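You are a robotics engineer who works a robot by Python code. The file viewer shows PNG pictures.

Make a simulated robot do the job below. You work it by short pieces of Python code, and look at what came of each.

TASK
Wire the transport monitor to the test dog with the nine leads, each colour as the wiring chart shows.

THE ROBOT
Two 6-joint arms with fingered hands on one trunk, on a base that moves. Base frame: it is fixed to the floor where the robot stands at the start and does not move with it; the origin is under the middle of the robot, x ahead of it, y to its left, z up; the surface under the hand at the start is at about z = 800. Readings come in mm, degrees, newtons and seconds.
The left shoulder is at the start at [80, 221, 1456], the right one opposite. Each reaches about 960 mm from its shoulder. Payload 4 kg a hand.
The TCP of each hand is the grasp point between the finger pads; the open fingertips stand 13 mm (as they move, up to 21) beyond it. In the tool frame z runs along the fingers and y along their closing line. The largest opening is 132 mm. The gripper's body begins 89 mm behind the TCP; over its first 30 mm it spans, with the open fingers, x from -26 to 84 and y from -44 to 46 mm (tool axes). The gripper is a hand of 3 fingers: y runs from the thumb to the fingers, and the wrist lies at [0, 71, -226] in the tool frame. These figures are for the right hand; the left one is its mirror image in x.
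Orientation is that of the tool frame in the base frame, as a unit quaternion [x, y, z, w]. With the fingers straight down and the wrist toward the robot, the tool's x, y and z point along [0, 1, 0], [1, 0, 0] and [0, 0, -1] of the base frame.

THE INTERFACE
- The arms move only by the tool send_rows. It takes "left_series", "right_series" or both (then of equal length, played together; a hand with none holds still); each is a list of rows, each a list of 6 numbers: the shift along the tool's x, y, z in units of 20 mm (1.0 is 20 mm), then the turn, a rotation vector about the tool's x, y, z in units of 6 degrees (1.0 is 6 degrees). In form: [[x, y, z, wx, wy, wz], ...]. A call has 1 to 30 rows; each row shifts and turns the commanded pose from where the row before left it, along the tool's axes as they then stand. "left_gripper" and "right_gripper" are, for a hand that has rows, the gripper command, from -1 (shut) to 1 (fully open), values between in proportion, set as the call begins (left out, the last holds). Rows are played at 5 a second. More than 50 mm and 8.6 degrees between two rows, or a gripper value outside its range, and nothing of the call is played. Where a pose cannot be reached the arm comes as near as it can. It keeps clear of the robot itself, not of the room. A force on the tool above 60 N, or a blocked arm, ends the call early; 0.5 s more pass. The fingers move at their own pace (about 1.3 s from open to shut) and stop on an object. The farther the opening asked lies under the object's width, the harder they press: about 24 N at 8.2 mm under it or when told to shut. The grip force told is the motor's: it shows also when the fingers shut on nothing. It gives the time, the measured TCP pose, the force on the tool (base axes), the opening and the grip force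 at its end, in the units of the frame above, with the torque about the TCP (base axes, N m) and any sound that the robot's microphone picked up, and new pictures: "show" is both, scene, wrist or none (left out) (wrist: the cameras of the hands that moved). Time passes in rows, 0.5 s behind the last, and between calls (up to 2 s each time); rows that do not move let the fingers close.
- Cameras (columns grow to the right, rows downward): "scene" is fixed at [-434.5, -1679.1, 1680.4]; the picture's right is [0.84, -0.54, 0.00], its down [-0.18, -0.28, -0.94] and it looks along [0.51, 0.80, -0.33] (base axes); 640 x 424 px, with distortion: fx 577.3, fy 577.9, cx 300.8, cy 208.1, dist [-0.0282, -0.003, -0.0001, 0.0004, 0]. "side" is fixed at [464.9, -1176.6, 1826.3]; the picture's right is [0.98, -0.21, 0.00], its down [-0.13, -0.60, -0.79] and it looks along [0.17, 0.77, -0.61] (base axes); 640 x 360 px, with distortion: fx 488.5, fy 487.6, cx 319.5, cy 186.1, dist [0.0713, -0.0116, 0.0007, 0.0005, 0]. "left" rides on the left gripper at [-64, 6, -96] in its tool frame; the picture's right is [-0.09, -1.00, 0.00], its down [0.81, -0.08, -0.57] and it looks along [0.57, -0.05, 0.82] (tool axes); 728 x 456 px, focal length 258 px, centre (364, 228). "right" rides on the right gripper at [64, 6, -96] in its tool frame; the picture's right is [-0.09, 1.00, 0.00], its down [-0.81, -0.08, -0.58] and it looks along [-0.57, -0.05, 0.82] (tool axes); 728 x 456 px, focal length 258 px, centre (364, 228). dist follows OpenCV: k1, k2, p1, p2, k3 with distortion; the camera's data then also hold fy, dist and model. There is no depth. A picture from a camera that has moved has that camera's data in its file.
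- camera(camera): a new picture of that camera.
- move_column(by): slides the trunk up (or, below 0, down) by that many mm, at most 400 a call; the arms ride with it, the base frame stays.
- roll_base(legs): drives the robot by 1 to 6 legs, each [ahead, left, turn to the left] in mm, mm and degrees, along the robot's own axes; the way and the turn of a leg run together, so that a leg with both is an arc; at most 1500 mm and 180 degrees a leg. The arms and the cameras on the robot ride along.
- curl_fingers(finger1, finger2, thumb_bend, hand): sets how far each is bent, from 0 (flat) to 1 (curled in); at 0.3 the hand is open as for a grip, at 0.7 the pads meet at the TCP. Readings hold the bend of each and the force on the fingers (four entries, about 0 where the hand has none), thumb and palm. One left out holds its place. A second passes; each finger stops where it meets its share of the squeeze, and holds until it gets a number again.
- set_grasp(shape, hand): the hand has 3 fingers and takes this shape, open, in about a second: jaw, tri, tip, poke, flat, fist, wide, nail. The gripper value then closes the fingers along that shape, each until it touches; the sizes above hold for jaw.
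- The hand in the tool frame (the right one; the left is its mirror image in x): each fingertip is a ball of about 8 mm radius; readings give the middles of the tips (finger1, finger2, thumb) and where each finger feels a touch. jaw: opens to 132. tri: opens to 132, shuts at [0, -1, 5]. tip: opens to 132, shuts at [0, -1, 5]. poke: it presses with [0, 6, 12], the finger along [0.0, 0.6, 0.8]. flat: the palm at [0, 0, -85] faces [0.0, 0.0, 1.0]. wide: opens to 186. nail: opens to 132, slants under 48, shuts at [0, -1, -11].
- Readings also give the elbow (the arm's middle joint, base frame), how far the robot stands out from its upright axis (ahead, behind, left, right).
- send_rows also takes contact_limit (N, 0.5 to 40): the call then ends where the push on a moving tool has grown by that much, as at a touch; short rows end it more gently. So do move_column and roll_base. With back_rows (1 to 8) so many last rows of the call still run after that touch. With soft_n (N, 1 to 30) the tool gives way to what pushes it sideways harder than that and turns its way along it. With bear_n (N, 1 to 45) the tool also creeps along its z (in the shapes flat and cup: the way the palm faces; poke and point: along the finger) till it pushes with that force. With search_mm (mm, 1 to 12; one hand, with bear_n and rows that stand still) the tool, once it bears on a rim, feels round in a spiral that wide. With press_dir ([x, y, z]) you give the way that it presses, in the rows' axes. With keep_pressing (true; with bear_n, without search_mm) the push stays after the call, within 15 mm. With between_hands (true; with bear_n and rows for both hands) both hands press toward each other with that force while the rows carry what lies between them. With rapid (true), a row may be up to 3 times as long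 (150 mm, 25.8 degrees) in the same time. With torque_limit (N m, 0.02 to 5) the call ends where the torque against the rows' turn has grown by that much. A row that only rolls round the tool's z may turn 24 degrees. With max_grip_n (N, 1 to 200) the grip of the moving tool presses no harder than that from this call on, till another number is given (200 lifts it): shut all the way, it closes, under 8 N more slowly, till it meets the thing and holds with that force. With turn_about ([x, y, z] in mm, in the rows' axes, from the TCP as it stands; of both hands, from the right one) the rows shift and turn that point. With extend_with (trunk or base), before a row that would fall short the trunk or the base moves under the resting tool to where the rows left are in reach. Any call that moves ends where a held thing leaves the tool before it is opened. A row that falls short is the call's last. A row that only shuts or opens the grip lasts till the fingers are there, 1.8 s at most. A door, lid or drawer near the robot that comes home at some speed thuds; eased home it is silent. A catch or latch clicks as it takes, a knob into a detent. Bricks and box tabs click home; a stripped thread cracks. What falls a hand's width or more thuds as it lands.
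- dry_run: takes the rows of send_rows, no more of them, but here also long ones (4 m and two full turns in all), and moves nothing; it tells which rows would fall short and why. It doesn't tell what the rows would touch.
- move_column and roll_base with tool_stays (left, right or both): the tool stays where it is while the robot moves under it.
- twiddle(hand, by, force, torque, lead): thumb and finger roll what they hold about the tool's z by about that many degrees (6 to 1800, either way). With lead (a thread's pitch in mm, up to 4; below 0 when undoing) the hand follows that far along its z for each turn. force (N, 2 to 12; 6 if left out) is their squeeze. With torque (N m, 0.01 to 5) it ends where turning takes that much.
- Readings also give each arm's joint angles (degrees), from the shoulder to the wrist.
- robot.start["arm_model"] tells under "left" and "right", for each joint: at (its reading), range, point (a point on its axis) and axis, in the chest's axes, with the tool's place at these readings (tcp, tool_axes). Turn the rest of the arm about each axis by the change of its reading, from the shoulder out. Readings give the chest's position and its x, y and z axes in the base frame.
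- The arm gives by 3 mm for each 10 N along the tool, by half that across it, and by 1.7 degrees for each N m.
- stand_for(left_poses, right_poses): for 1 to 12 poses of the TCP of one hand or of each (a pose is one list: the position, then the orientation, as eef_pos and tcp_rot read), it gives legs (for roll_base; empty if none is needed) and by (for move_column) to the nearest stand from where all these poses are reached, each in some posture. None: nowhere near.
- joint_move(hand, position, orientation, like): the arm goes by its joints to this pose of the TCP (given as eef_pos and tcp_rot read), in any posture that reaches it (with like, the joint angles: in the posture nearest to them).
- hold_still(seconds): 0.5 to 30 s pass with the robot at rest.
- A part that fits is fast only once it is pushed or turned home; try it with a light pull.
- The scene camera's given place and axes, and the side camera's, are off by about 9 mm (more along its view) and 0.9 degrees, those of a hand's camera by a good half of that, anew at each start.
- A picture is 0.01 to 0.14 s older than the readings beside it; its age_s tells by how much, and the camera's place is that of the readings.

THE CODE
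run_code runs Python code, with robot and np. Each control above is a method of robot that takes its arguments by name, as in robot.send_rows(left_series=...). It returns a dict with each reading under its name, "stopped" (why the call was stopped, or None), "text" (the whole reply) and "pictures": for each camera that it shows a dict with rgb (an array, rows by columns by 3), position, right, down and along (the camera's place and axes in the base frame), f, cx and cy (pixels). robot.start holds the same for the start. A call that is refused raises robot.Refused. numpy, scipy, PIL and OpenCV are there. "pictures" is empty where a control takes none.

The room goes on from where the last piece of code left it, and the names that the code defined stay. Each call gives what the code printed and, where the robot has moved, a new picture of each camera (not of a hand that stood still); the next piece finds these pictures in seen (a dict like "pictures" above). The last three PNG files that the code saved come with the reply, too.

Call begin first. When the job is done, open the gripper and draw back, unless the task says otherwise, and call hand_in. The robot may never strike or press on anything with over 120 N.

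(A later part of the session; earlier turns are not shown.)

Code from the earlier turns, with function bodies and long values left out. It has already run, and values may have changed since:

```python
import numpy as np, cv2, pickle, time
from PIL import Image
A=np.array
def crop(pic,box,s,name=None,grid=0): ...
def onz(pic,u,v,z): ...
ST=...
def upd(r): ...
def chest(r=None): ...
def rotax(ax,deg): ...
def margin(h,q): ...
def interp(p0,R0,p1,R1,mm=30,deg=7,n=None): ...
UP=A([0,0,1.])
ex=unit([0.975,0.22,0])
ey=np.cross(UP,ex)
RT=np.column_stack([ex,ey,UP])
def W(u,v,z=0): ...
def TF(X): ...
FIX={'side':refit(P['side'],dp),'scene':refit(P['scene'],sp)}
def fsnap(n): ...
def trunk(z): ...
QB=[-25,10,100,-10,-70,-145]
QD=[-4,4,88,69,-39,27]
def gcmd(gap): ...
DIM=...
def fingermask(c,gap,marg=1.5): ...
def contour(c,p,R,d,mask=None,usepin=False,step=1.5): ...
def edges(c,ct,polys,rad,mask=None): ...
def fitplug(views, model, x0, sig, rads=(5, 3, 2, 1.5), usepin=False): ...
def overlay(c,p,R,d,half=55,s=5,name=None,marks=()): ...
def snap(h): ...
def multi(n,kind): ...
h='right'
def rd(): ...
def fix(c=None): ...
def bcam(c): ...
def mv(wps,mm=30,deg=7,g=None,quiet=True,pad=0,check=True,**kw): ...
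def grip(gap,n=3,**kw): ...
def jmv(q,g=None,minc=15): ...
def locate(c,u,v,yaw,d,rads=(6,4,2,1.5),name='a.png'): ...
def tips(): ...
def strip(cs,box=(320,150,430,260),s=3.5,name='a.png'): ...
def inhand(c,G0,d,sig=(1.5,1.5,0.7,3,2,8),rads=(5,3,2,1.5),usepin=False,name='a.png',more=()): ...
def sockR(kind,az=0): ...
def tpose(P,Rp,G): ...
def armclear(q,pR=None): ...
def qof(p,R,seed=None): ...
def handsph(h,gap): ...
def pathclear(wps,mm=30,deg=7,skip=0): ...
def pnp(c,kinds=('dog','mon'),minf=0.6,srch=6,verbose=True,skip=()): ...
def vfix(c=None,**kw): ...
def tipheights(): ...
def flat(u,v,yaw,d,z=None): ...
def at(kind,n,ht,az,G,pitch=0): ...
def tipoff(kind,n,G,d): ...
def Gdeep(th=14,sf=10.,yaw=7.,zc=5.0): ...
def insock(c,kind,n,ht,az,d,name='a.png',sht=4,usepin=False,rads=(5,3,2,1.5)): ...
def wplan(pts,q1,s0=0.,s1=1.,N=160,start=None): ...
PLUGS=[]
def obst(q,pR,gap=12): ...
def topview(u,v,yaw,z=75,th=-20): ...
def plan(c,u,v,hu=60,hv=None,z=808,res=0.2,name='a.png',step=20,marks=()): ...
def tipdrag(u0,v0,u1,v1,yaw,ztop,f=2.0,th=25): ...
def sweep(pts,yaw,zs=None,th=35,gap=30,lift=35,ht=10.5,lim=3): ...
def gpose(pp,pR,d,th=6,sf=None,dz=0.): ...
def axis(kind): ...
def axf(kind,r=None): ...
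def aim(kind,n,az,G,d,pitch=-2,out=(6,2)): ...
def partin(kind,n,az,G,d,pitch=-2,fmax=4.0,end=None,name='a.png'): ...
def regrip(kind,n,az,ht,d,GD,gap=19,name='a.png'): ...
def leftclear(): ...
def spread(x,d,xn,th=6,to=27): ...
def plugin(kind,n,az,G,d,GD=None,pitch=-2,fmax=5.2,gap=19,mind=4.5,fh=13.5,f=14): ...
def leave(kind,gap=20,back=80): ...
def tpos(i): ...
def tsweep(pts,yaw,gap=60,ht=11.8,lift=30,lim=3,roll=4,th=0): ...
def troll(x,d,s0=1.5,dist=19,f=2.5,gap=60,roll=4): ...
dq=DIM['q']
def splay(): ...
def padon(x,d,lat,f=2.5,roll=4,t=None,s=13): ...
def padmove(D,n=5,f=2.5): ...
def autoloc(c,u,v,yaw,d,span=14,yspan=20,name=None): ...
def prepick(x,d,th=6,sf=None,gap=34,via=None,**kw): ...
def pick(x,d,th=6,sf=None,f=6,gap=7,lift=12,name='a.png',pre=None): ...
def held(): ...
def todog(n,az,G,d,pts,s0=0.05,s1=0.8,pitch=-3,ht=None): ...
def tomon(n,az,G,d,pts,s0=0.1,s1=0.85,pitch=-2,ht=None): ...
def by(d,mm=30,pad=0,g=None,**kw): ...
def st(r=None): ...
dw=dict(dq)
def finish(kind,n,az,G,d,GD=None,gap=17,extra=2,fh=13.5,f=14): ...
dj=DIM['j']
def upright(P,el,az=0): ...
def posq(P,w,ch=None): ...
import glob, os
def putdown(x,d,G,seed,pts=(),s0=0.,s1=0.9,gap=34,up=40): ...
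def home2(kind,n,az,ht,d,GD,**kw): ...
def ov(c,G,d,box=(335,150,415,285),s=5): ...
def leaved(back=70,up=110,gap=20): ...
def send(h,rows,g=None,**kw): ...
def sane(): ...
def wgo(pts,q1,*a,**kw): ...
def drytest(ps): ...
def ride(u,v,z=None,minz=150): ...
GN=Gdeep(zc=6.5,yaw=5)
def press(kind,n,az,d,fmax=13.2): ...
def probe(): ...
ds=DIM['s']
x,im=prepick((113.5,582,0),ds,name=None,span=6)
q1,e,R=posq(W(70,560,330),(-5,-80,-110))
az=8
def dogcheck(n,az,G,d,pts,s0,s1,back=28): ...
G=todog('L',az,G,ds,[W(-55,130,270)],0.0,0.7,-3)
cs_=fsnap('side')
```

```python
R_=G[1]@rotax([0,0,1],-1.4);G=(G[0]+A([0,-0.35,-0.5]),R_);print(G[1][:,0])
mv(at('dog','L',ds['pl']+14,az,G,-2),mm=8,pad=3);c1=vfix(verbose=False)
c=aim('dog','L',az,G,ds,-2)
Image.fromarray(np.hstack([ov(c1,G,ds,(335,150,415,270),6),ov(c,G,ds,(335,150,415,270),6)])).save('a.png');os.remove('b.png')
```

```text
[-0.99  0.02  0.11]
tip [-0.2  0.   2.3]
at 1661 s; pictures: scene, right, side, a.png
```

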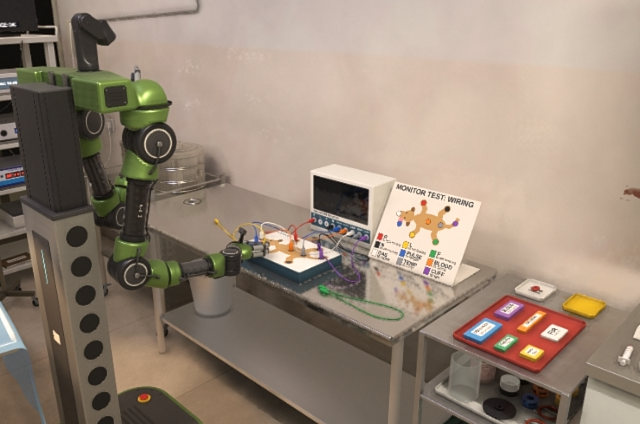

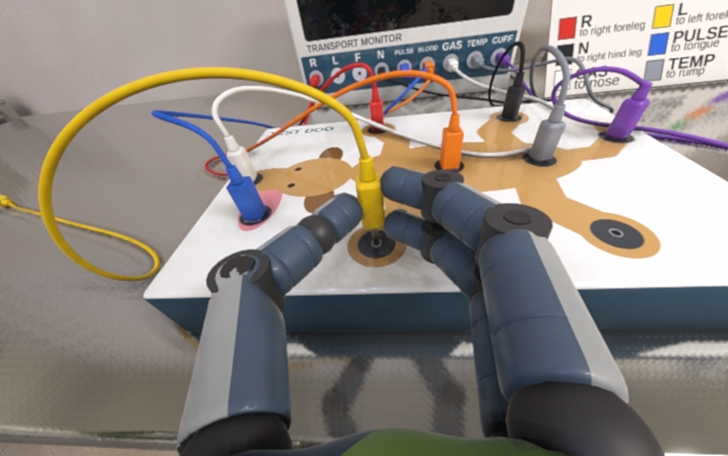

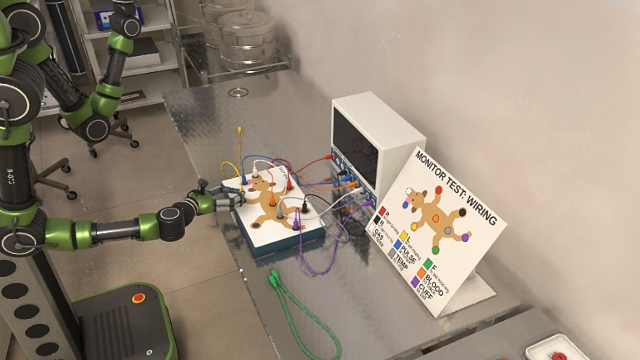

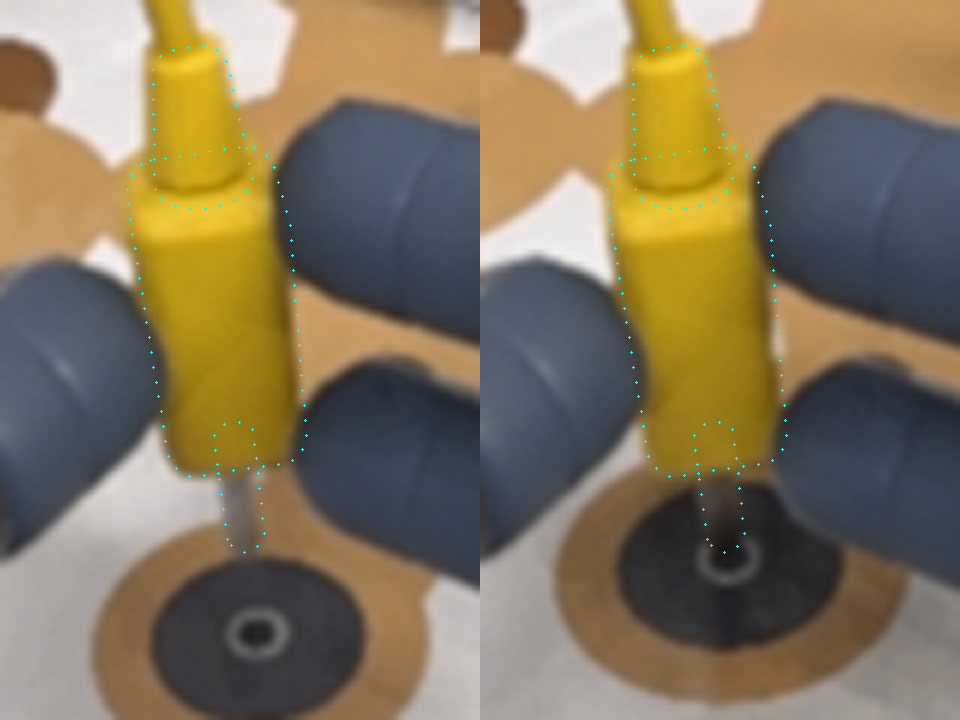

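```python
G=(G[0]+A([0,-0.2,-0.2]),G[1])
res=plugin('dog','L',az,G,ds,pitch=-2,fmax=5.0);print(res)
```

```text
tip [ 0.8 -0.3  2.4]
in hand dx [-0.61 -0.09 -0.34 -0.58  0.31 -0.81] fit 0.38 front [-12.5   -0.43  11.19] axis [-0.99  0.    0.11]
forces [-0.3, 0.5, 3.3, 2.8, 3.9, 5.2] tip [ 0.3  0.6 -7.8] 
t1669 uvz [-80.8  54.4  62. ] F [-0.5 -0.2  5.2] gap 10.3 ff [2.5, 2.9, 0.1, 0.0, 4.8] q [  6. -20. 102.  90. -50.  -0.]  
in socket: stands out 6.7 roll,pitch,yaw [ 0.61 -0.56  1.3 ] fit 0.30
t1676 uvz [-77.6  56.3  71.9] F [ 0.1 -0.2  0.1] gap 8.5 ff [6.3, 6.4, 0.0, 0.0, 13.1] q [  9. -19. 109.  72. -60.  13.]  
forces [3.2, 6.1, 9.2, 10.4, '8.2*', 8.9, 11.7] heard: snap
t1682 uvz [-75.9  56.9  65.1] F [-1.2  0.5 11.7] gap 8.9 ff [8.8, 6.8, 0.1, 0.0, 15.0] q [  9. -18. 107.  73. -59.  11.]  
in socket: stands out 0.3 roll,pitch,yaw [ 1.13 -0.08 -0.27] fit 0.31
t1685 uvz [-76.2  56.2  65.5] F [-0.   0.5  0.2] gap 8.9 ff [6.1, 6.5, 0.0, 0.1, 13.8] q [  9. -18. 108.  72. -60.  12.]  
('heard: snap', array([ 0.29,  1.13, -0.08, -0.27, -0.09, -0.01]))
at 1685 s; pictures: scene, right, side, a.png
```

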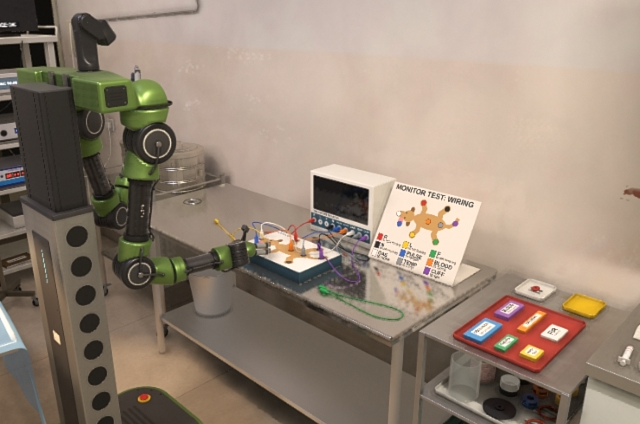

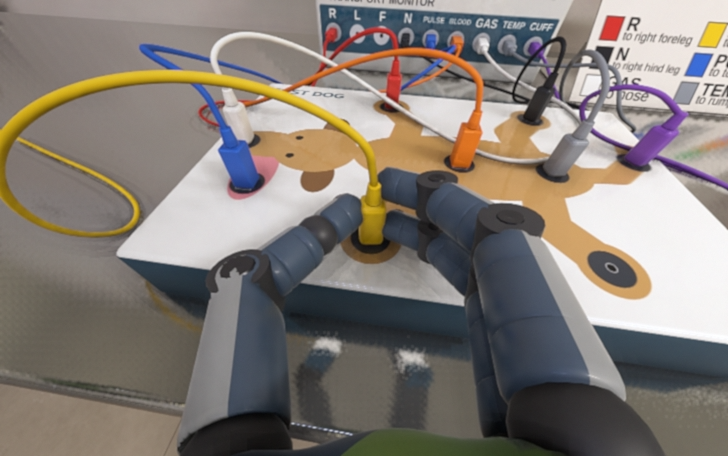

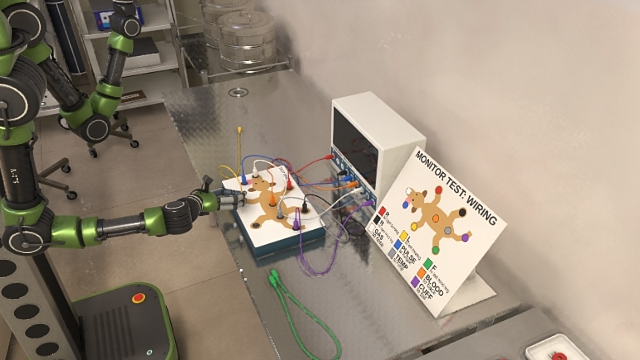

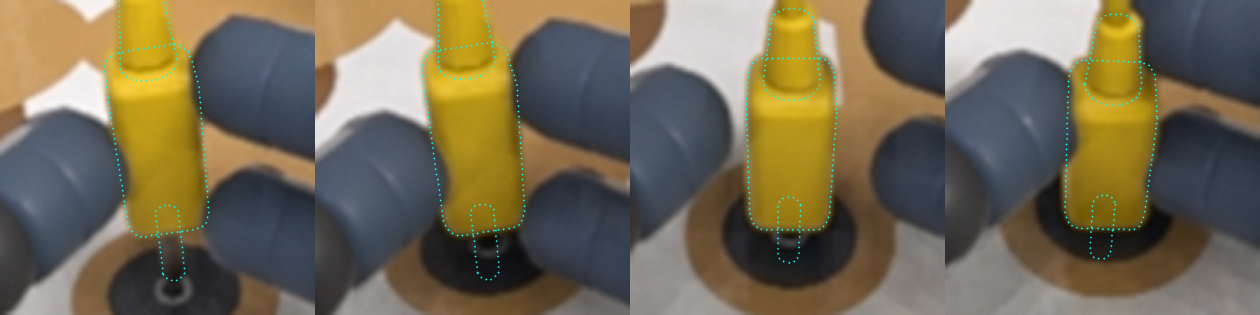

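```python
grip(20,5,max_grip_n=200);c=vfix()
def seat(c,kind,names,azs={},name='a.png',sz=280):
    ims=[]
    for n in names:
        dd={'PULSE':dq if kind=='dog' else dw,'BLOOD':dq if kind=='dog' else dw,'GAS':DIM['g'],'TEMP':dj,'CUFF':dj}.get(n,DIM['s'])
        print(n,end=' ');xs,im=insock(c,kind,n,0.7,azs.get(n,0),dd,name=None,sht=2,rads=(3,2,1.5));ims.append(cv2.resize(im,(sz,sz),interpolation=cv2.INTER_AREA))
    Image.fromarray(np.hstack(ims)).save(name)
AZ={'L':8,'TEMP':10,'CUFF':20}
seat(c,'dog',['PULSE','GAS','BLOOD','TEMP','CUFF'],AZ)
p,R=ST.B;wp=[(p-R[:,2]*28,R),(p-R[:,2]*28-ey*60+UP*10,R)];t=drytest(interp(p,R,*wp[0],15)+interp(*wp[0],*wp[1],15));print(t[:200]);assert 'every row' in t
mv(wp,mm=12,pad=1,contact_limit=4);sane();st();PLUGS.append('L')
r=upd(robot.move_column(by=160,contact_limit=3));print(r['stopped']);ST.B=rd();ST.off=np.zeros(3);st()
```

```text
pnp ['dL', 'dF', 'dN', 'dPULSE', 'dTEMP', 'dCUFF', 'mR', 'mL', 'mF', 'mN', 'mPULSE', 'mBLOOD', 'mGAS', 'mTEMP', 'mCUFF'] shift [ 0.6 -0.2  0.6] [ 0.06  0.09 -0.04] maxres 0.25
PULSE in socket: stands out 0.7 roll,pitch,yaw [-3.97 -1.01  0.69] fit 0.31
GAS in socket: stands out 1.7 roll,pitch,yaw [-4.74  0.14  0.68] fit 0.51
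BLOOD in socket: stands out 0.6 roll,pitch,yaw [ 0.52 -0.31  0.2 ] fit 0.26
TEMP in socket: stands out 1.0 roll,pitch,yaw [-8.74 -1.08 -1.54] fit 0.37
CUFF in socket: stands out 1.0 roll,pitch,yaw [-10.17  -0.    -1.5 ] fit 0.31
every row is in reach
right fingertips at the last pose, as now bent (base frame): [[486.0, -44.0, 898.0], [481.0, -49.0, 875.0], [469.0, -13.0, 883.0]]
t1692 uvz [-103.2   -8.1   84.6] F [0.8 0.  0.1] gap 20.2 ff [0.0, 0.0, 0.0, 0.0, 0.1] q [ 24. -20. 111.  74. -75.  10.]  
None
t1702 uvz [-103.5   -9.2  243.4] F [0.3 0.  0.2] gap 20.2 ff [0.0, 0.1, 0.1, 0.0, 0.0] q [ 24. -20. 112.  74. -75.  10.]
at 1702 s; pictures: scene, right, left, side, a.png
```

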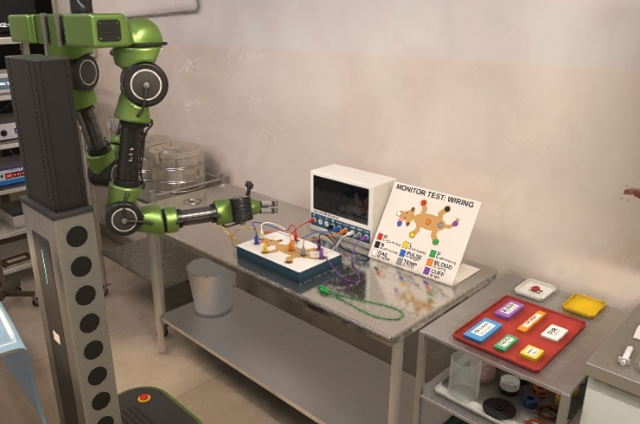

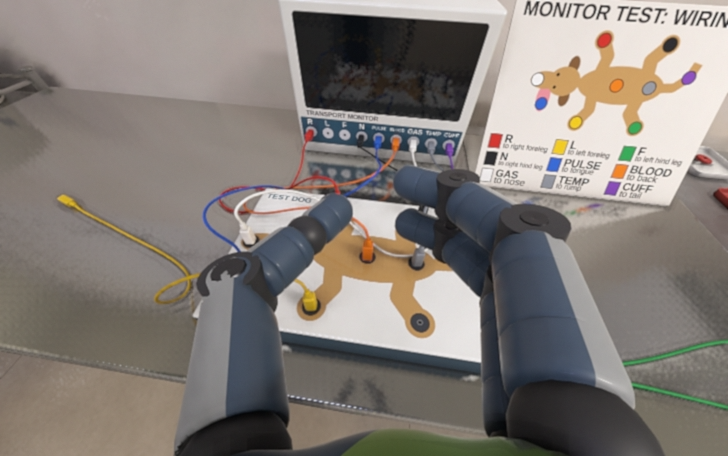

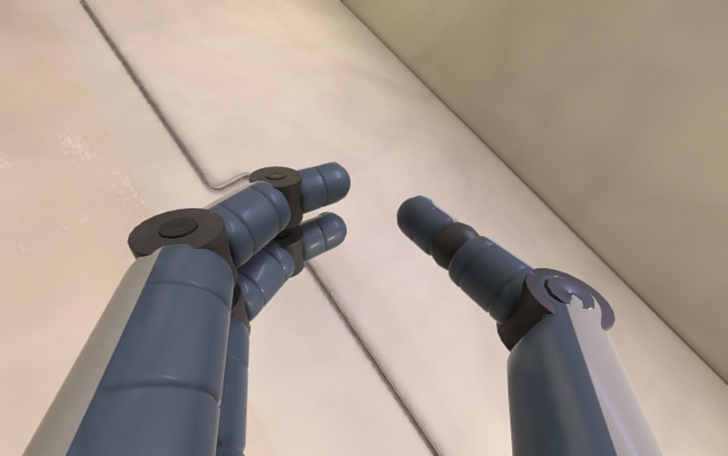

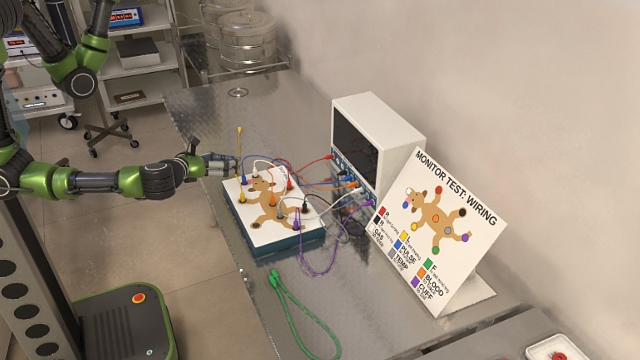

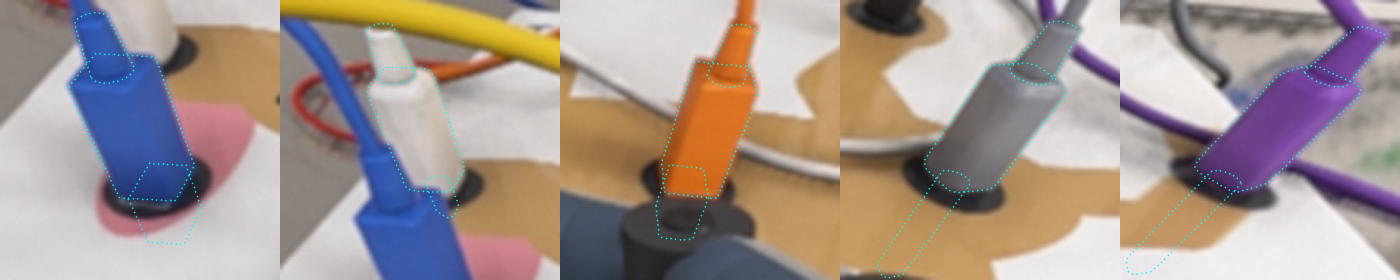

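```python
c=fix();a=TF(onz(c,59,197,804));b=TF(onz(c,90,214,804));print(a,b,TF(onz(FIX['side'],240,127,804)))
yw=np.degrees(np.arctan2(-(a-b)[0],(a-b)[1]));print(yw)
def wgo2(pts,q1,s0=0.,s1=1.,**kw):
    out=wgo(pts,q1,s0,s1,dry=True,gap=kw.get('gap',14));t=drytest([(a_,b_) for a_,b_,_ in out[3::6]])
    assert 'every row' in t,t[:300]
    return wgo(pts,q1,s0,s1,**kw)
q1,e,R=posq(W(0,130,380),(-20,-80,-130));print(q1.round(0))
wgo2([ST.B[0]+UP*50+ex*60],q1,0.15,1.0,g=gcmd(34),gap=34);st()
ride(-510,500,1375)
x=(a[0],a[1],yw);pp,pR=flat(*x,ds);gp,gR=gpose(pp,pR,ds)
q1=qof(gp+UP*50,gR,QB);print(q1.round(0));wgo([],q1,gap=34)
c=fix();x,im=autoloc(c,*x,ds,span=22,name=None)
x,im=prepick(x,ds,name='a.png',span=6);st()
```

```text
[ 70.38 553.32   4.  ] [ 42.87 469.67   4.  ] [ 71.16 548.31   4.  ]
-18.20462322465388
[ -16.   15.  120.  -20.  -80. -130.]
wgo clearance (197.8, 'dog', 'hand10') (102.5, 'plugL', 'hand20') min|j5| 75 elbow z 1126
wgo clearance (197.8, 'dog', 'hand10') (102.5, 'plugL', 'hand20') min|j5| 75 elbow z 1126
t1712 uvz [ -1.9 129.6 381.6] F [-0.1 -0.2 -0.1] gap 33.7 ff [0.1, 0.0, 0.0, 0.1, 0.1] q [ -16.   14.  121.  -20.  -80. -130.]  
base [-510.36  504.1    -0.52]  
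[ -31.   20.   86.  -25.  -77. -130.]
wgo clearance (66.3, 'table', 'hand0') (220.1, 'plugGAS', 'hand34') min|j5| 77 elbow z 1020
match [  0.84  69.38 548.32 -17.2 ]
plug [ 69.47 547.59 -18.09] fit 0.27
match [  0.84  68.97 548.59 -17.09]
plug [ 69.1  547.33 -18.35] fit 0.25
t1721 uvz [ 65.3 535.2  36. ] F [ 0.5  0.1 -0.2] gap 33.7 ff [0.1, 0.0, 0.0, 0.0, 0.0] q [ -31.   18.   84.  -25.  -73. -128.]
at 1721 s; pictures: scene, right, left, side, a.png
```

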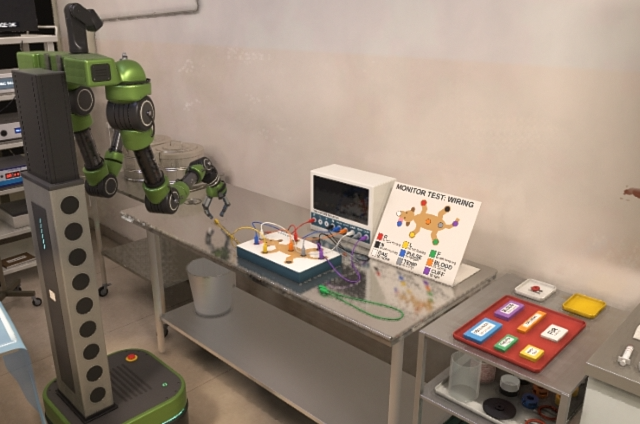

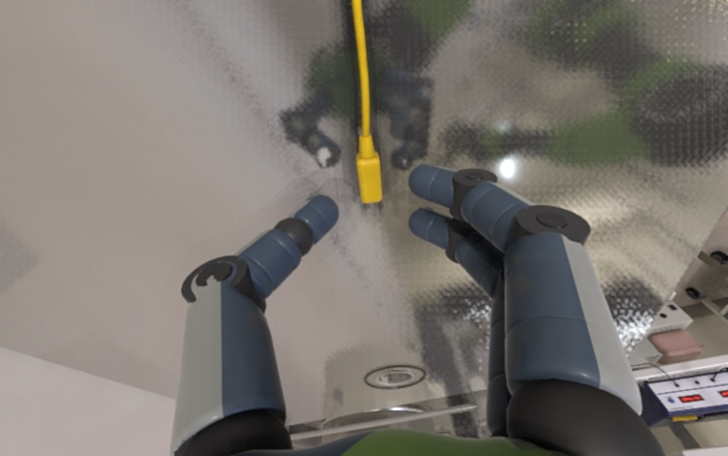

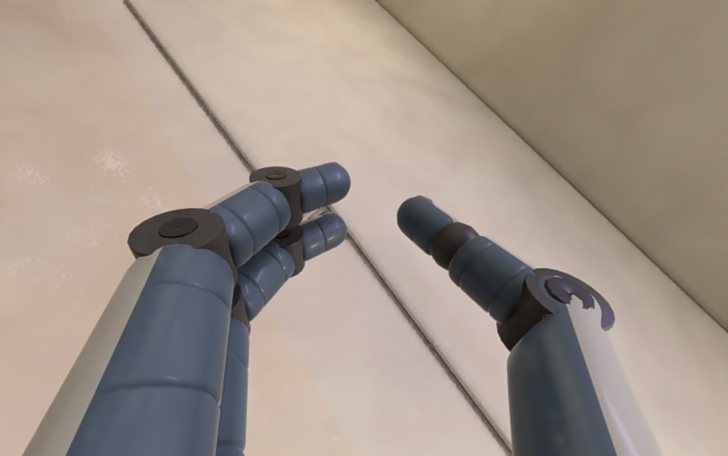

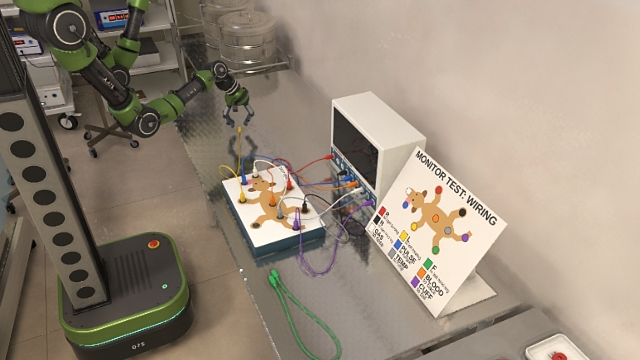

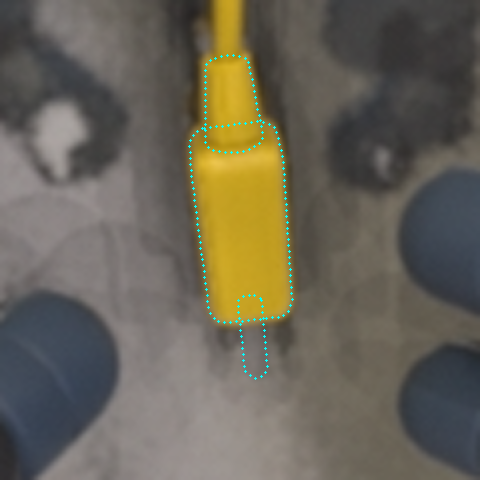

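```python
G=pick(x,ds,pre=im,name='b.png')
q1,e,R=posq(W(60,320,335),(-20,-90,-110));print(q1.round(0),margin(h,q1),(R@G[1][:,0])@RT)
wgo([W(60,510,90),W(55,410,260)],q1,0.1,1.0,mm=15,deg=4);held();st()
trunk(chest()[0][2]+110);ST.B=rd();ST.off=np.zeros(3);held();st()
cs_=fsnap('side');sc=fsnap('scene');Image.fromarray(np.hstack([crop(cs_,(180,20,360,250),3),crop(sc,(190,70,370,300),3)])).save('a.png')
```

```text
t1725 uvz [ 65.3 535.9  15. ] F [-0.   0.3  0.2] gap 17.6 ff [0.0, 0.1, 0.1, 0.0, 0.0] q [ -30.   18.   81.  -25.  -70. -127.] STOP:touch 
touch 0.5 over plan
[0.2, 0.1, 0.0, 0.0, 1.3, 0.0] [None, None, [4.9, -19.1, 13.3]]
in hand dx [-0.51  0.11  0.03 -0.05 -0.02  0.18] fit 0.26 front [-11.88  -0.01  10.86] axis [-0.99  0.    0.1 ]
t1728 uvz [ 65.3 536.5  25. ] F [-0.  -0.3  0.2] gap 7.7 ff [3.4, 3.4, 0.1, 0.1, 6.8] q [ -30.   18.   82.  -25.  -71. -128.]  
   tips [[11.2, 11.4, 5.0], [-11.6, 12.3, 5.9], [-0.1, -13.4, 4.1]] touch [[11.7, 5.6, 4.7], [-12.4, 5.8, 4.7], [0.4, -7.8, 4.2]] gf 5.5
in hand dx [-0.35 -0.28  0.05 -1.46 -0.36 -0.56] fit 0.30 front [-11.54  -0.4   10.64] axis [-0.99 -0.01  0.1 ]
[  -4.   10.  140.  -20.  -90. -110.] 7.277510826754536 [0.62 0.38 0.68]
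wgo clearance (41.3, 'table', 'hand0') (205.9, 'plugGAS', 'hand34') min|j5| 71 elbow z 1007
t1734 uvz [ 61.1 317.2 334.7] F [-0.1 -0.1 -0.1] gap 8.2 ff [3.5, 3.5, 0.1, 0.0, 7.1] q [  -4.    9.  140.  -19.  -90. -110.]  
t1736 uvz [ 59.8 319.7 443.6] F [-0.1 -0.2 -0.1] gap 8.2 ff [3.6, 3.7, 0.1, 0.0, 7.1] q [  -4.    9.  140.  -19.  -90. -110.]
at 1736 s; pictures: scene, right, left, side, b.png, a.png
```

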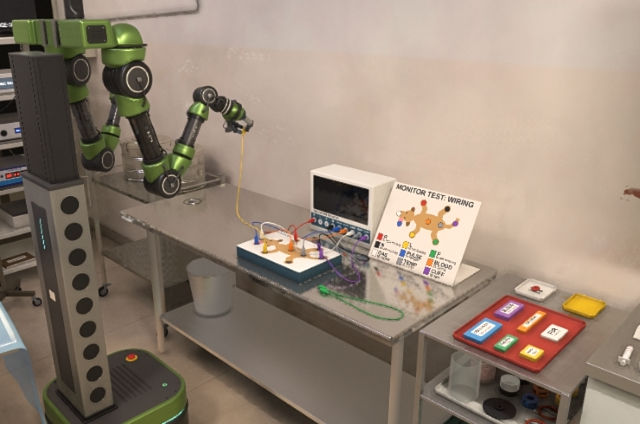

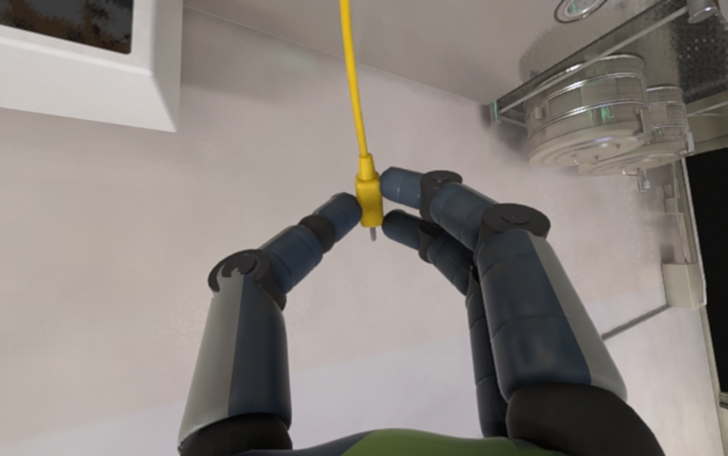

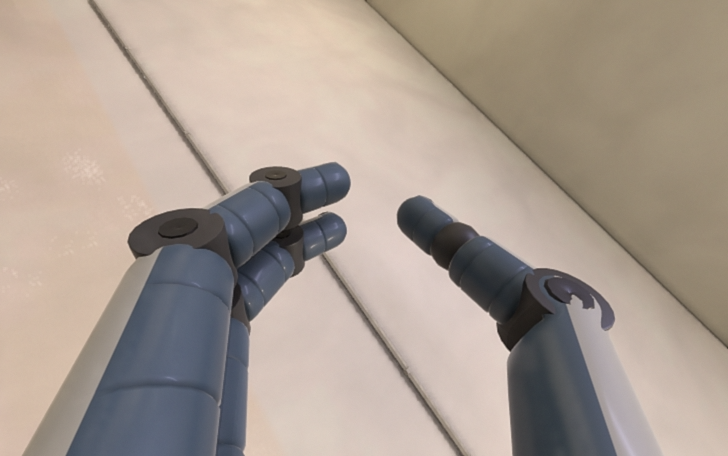

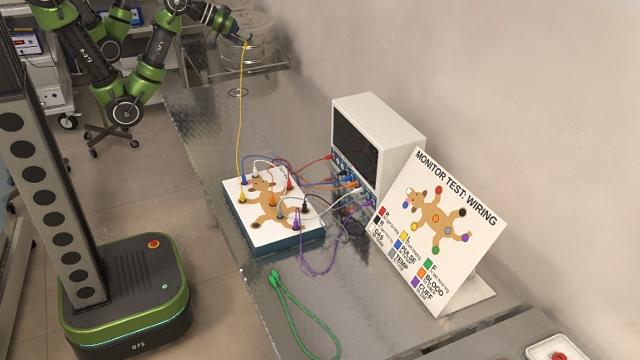

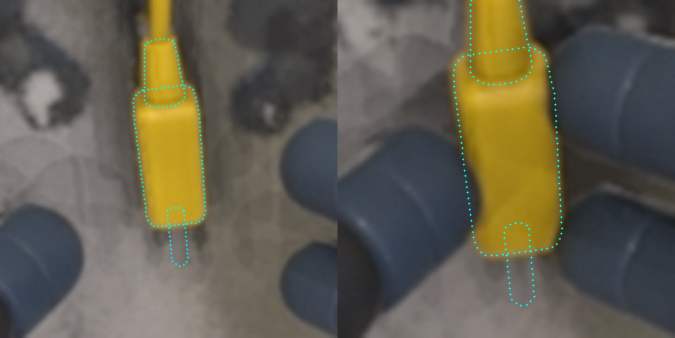

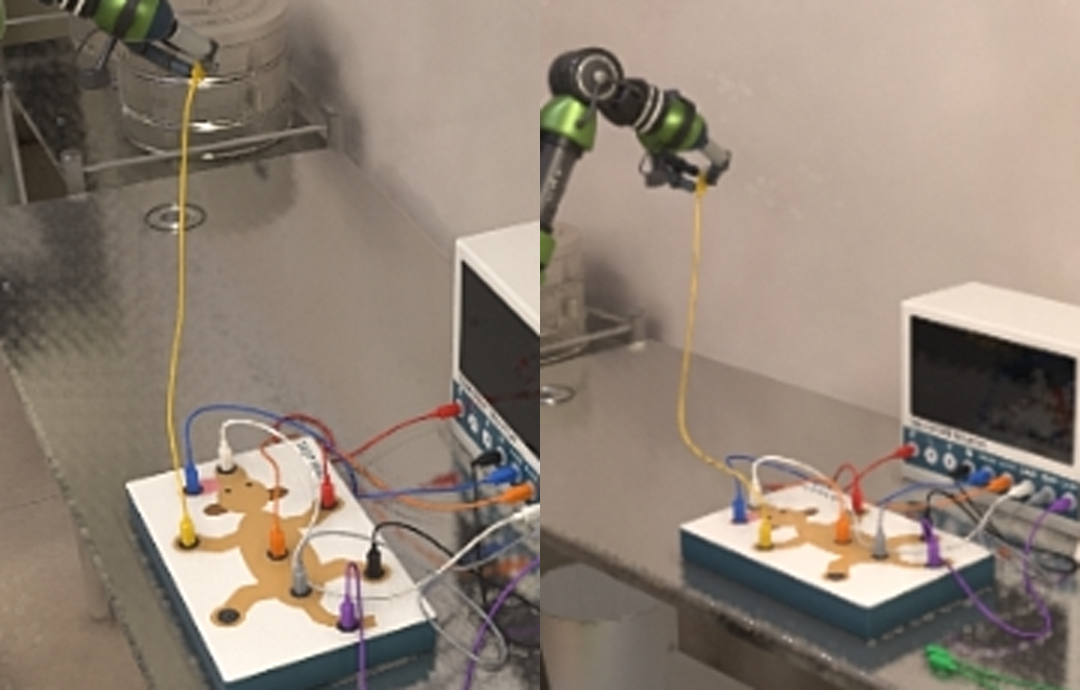

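```python
q1,e,R=posq(W(130,340,450),(-25,-92,-100));print(q1.round(0),margin(h,q1));wgo([],q1,mm=12,deg=3);held()
ride(-436,330);held();st();cs0=fsnap('side')
q1,e,R=posq(W(190,310,330),(-32,-98,-90));print(q1.round(0),margin(h,q1));wgo([],q1,mm=15,deg=4);held()
trunk(1350);ST.B=rd();ST.off=np.zeros(3);st()
G=tomon('L',0,G,ds,[W(205,220,150)],0.0,0.7,pitch=-2)
cs_=fsnap('side');Image.fromarray(np.hstack([crop(cs0,(210,60,400,240),3),crop(cs_,(210,60,400,240),3)])).save('b.png');tips()
```

```text
[  -8.   19.  127.  -25.  -92. -100.] 20.220606951882672
wgo clearance (281.6, 'mon', 'hand20') (279.8, 'plugPULSE', 'elbow45') min|j5| 90 elbow z 1121
base [-435.93  332.4    -0.72]  
t1741 uvz [205.2 166.9 451. ] F [0.5 0.3 0.9] gap 8.7 ff [3.3, 3.3, 0.1, 0.1, 6.6] q [  -7.   19.  127.  -25.  -91. -100.]  
[-24.  21. 108. -32. -98. -90.] 17.0
wgo clearance (150.5, 'mon', 'hand20') (183.5, 'plugL', 'upper48') min|j5| 91 elbow z 1141
t1747 uvz [190.8 309.8 195.6] F [ 0.2 -0.  -0.2] gap 5.4 ff [3.1, 3.1, 0.1, 0.1, 6.4] q [-24.  20. 108. -32. -97. -90.]  
at depth [ -7.  37.  61. -37. -94. -85.] {'tips': (-1, 'mon'), 'fing': (0, 'mon'), 'body': (6, 'mon'), 'wrist': (7, 'mon'), 'fore': (11, 'mon'), 'elbow': (150, 'dog'), 'upper': (169, 'dog')} (53.0, 'plugGAS', 'elbow43')
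wgo clearance (46.1, 'mon', 'hand10') (28.7, 'plugPULSE', 'elbow43') min|j5| 97 elbow z 1013
t1751 uvz [222.8 120.3  53.3] F [ 0.3 -0.4 -0.6] gap 5.8 ff [3.1, 3.3, 0.0, 0.0, 6.6] q [ -7.  28.  76. -37. -99. -88.]  
pnp ['mR', 'mL', 'mF', 'mBLOOD'] shift [-1.3  1.1  0.6] [-0.    0.01 -0.  ] maxres 0.15
in hand dx [-0.46 -0.87 -0.01  1.77 -0.42 -0.1 ] fit 0.23 front [-11.1   -1.3   10.42] axis [-1.   -0.01  0.09]
   tips [[11.6, 11.3, 4.4], [-12.0, 11.2, 4.5], [-0.1, -14.7, 4.8]] touch [[10.3, 5.2, 5.2], [-12.5, 5.2, 5.2], [0.4, -7.3, 5.3]] gf 6.4
at 1751 s; pictures: scene, right, left, side, a.png, b.png
```

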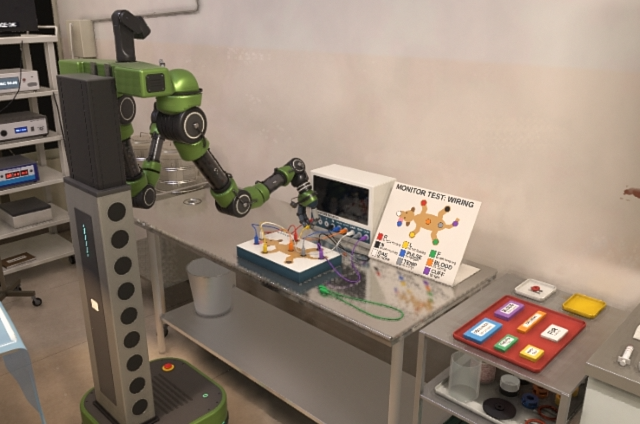

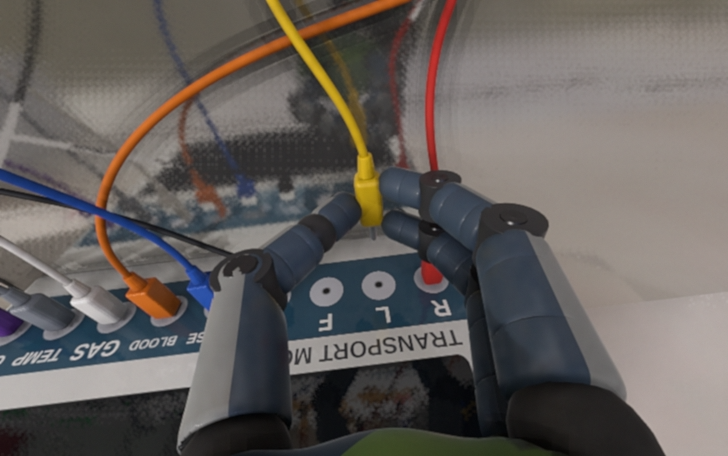

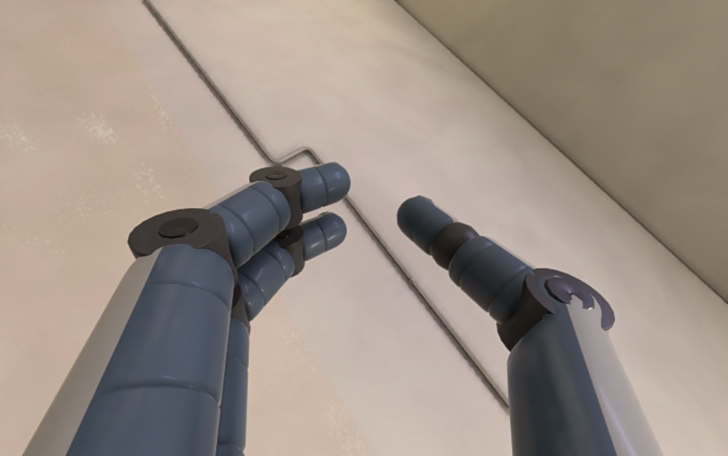

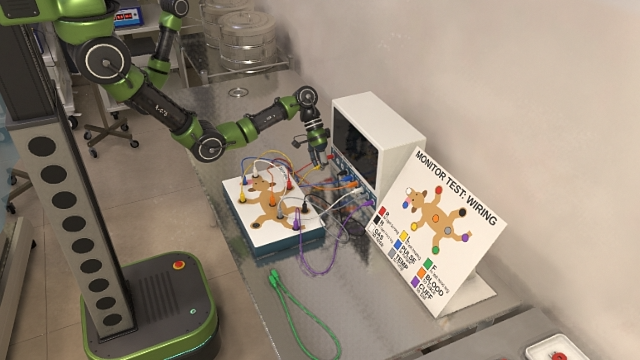

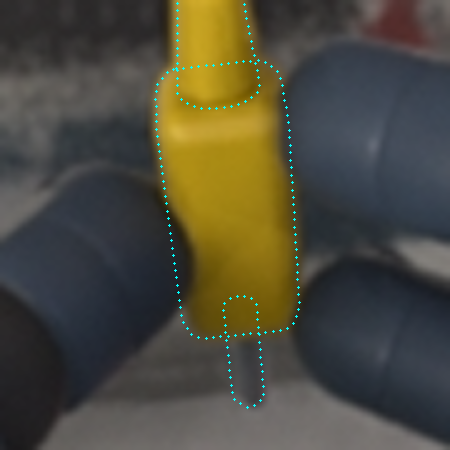

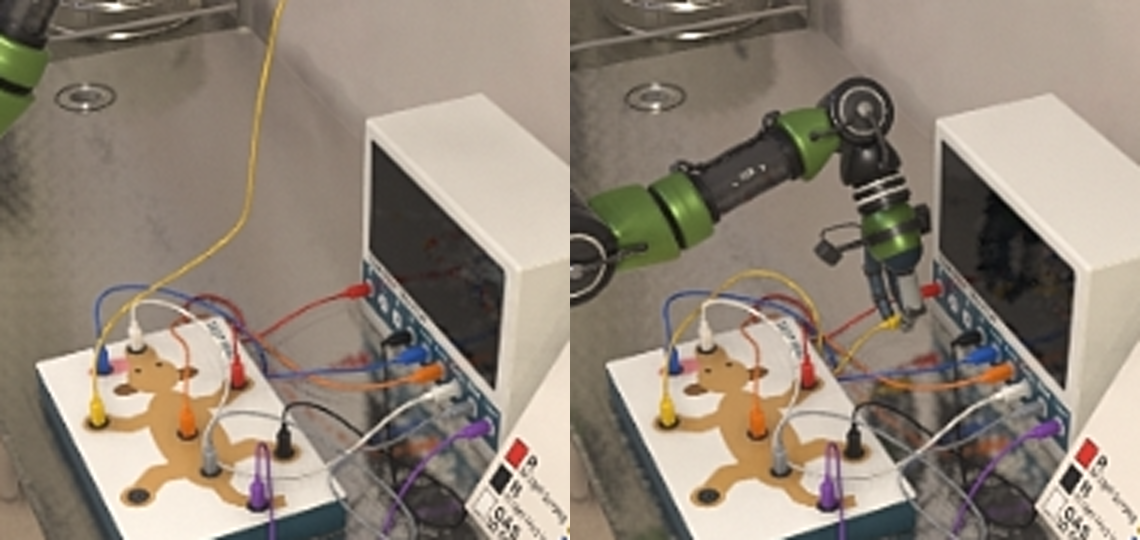

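```python
os.remove('b.png')
res=plugin('mon','L',0,G,ds,GD=GN,pitch=-2,fmax=5.2,gap=16);print(res)
```

```text
tip [-1.9 -0.4 -0. ]
in hand dx [ 0.04  0.39 -0.02 -0.8  -0.16 -1.87] fit 0.23 front [-11.13  -1.5   10.39] axis [-1.   -0.04  0.09]
forces [1.0, 1.6, 3.3, 3.0, 3.6] tip [ 6.9 -0.9  0.1] 
t1758 uvz [270.3 121.9  56. ] F [-3.6 -0.7  0.1] gap 8.2 ff [3.7, 3.4, 0.1, 0.0, 7.9] q [ -8.  38.  60. -39. -95. -85.]  
in socket: stands out 7.5 roll,pitch,yaw [-0.78 -1.12 -0.01] fit 0.28
t1766 uvz [260.3 119.1  54.8] F [ 0.1 -0.5  0.5] gap 6.9 ff [6.0, 7.5, 0.1, 0.0, 14.0] q [ -9.  30.  72. -42. -90. -86.]  
forces [4.1, 6.2, 8.4, 9.1, '8.5*', 9.8, 12.9] heard: snap
t1772 uvz [268.  120.4  52.8] F [-12.9  -0.9   1.7] gap 7.5 ff [6.8, 7.8, 0.0, 0.0, 15.9] q [ -9.  32.  68. -42. -89. -86.]  
in socket: stands out 1.1 roll,pitch,yaw [ 0.35 -0.05 -0.76] fit 0.27
t1774 uvz [266.3 120.5  54.7] F [ 0.4 -1.6  0. ] gap 7.4 ff [6.0, 7.5, 0.1, 0.0, 15.1] q [ -9.  31.  70. -42. -90. -86.]  
('heard: snap', array([ 1.11,  0.35, -0.05, -0.76,  0.14, -0.02]))
at 1774 s; pictures: scene, right, side, a.png
```

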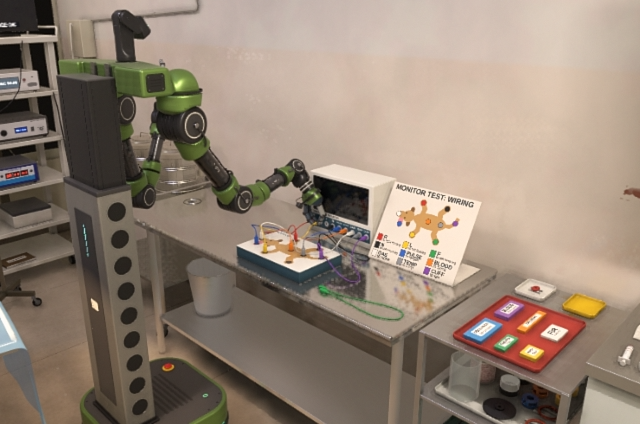

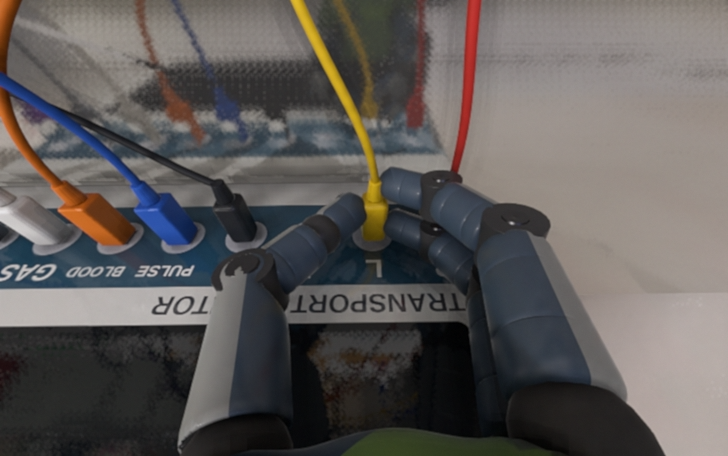

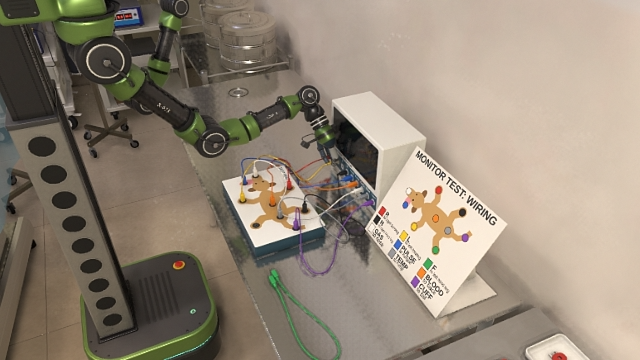

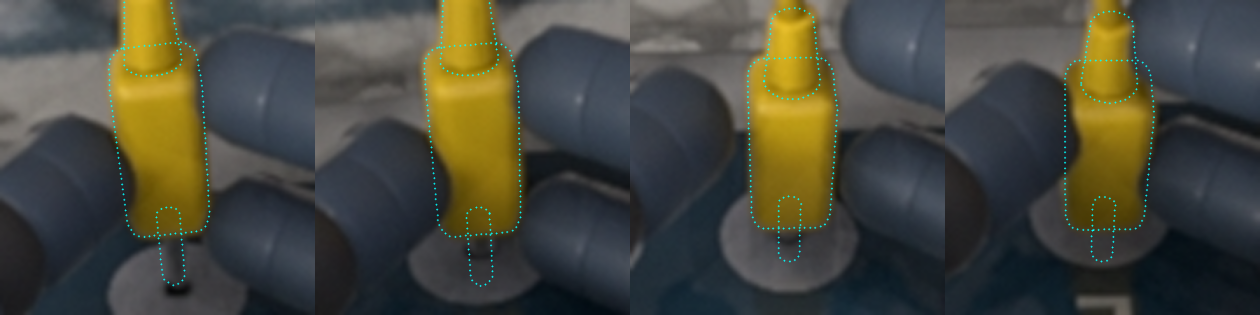

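```python
grip(16,5,max_grip_n=200);c=vfix();seat(c,'mon',['L','N','PULSE','BLOOD','GAS'],name='b.png')
leave('mon',gap=16);sane();st()
ST.name='F'
q1,e,R=posq(W(150,170,290),(-20,-85,-140));print(q1.round(0));wgo2([ST.B[0]+UP*90-ex*30],q1,0.1,1,g=gcmd(34),gap=34)
ride(-590,-190,1420);st()
q1=qof(*topview(-85,-270,0,90,-10),QB);print(q1.round(0));wgo2([W(-40,-300,250)],q1,gap=34)
c=fix();plan(c,-85,-255,60,name='a.png')
```

```text
pnp ['mL', 'mBLOOD'] shift [-0.9  0.9  1.1] [ 0.03 -0.   -0.03] maxres 0.13
L in socket: stands out 0.9 roll,pitch,yaw [-1.91 -0.02 -0.5 ] fit 0.26
N in socket: stands out 0.8 roll,pitch,yaw [-5.1  -1.1   0.17] fit 0.36
PULSE in socket: stands out 0.6 roll,pitch,yaw [ 1.69 -1.47  2.07] fit 0.28
BLOOD in socket: stands out 0.9 roll,pitch,yaw [ 1.2  -1.48  2.06] fit 0.29
GAS in socket: stands out 0.4 roll,pitch,yaw [-13.26   0.47  -0.16] fit 0.39
t1779 uvz [220.5 119.7 132.7] F [-0.4  0.6  0.3] gap 16.4 ff [0.1, 0.1, 0.1, 0.0, 0.0] q [  -9.   26.   91.  -43. -102.  -96.]  
[ -10.   14.  133.  -20.  -85. -140.]
wgo clearance (55.6, 'mon', 'hand10') (46.4, 'plugPULSE', 'elbow43') min|j5| 85 elbow z 998
wgo clearance (55.6, 'mon', 'hand10') (46.4, 'plugPULSE', 'elbow43') min|j5| 85 elbow z 998
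base [-588.18 -191.53   -0.42]  
t1786 uvz [  -1.8 -349.8  357. ] F [-1.  -0.2  1. ] gap 34.0 ff [0.0, 0.1, 0.0, 0.1, 0.1] q [  -9.   14.  133.  -19.  -85. -141.]  
[ -27.    3.  105.  -25.  -76. -158.]
wgo clearance (99.2, 'table', 'hand10') (129.3, 'plugCUFF', 'hand27') min|j5| 76 elbow z 1045
wgo clearance (99.2, 'table', 'hand10') (129.3, 'plugCUFF', 'hand27') min|j5| 76 elbow z 1045
at 1790 s; pictures: scene, right, left, side, b.png, a.png
```

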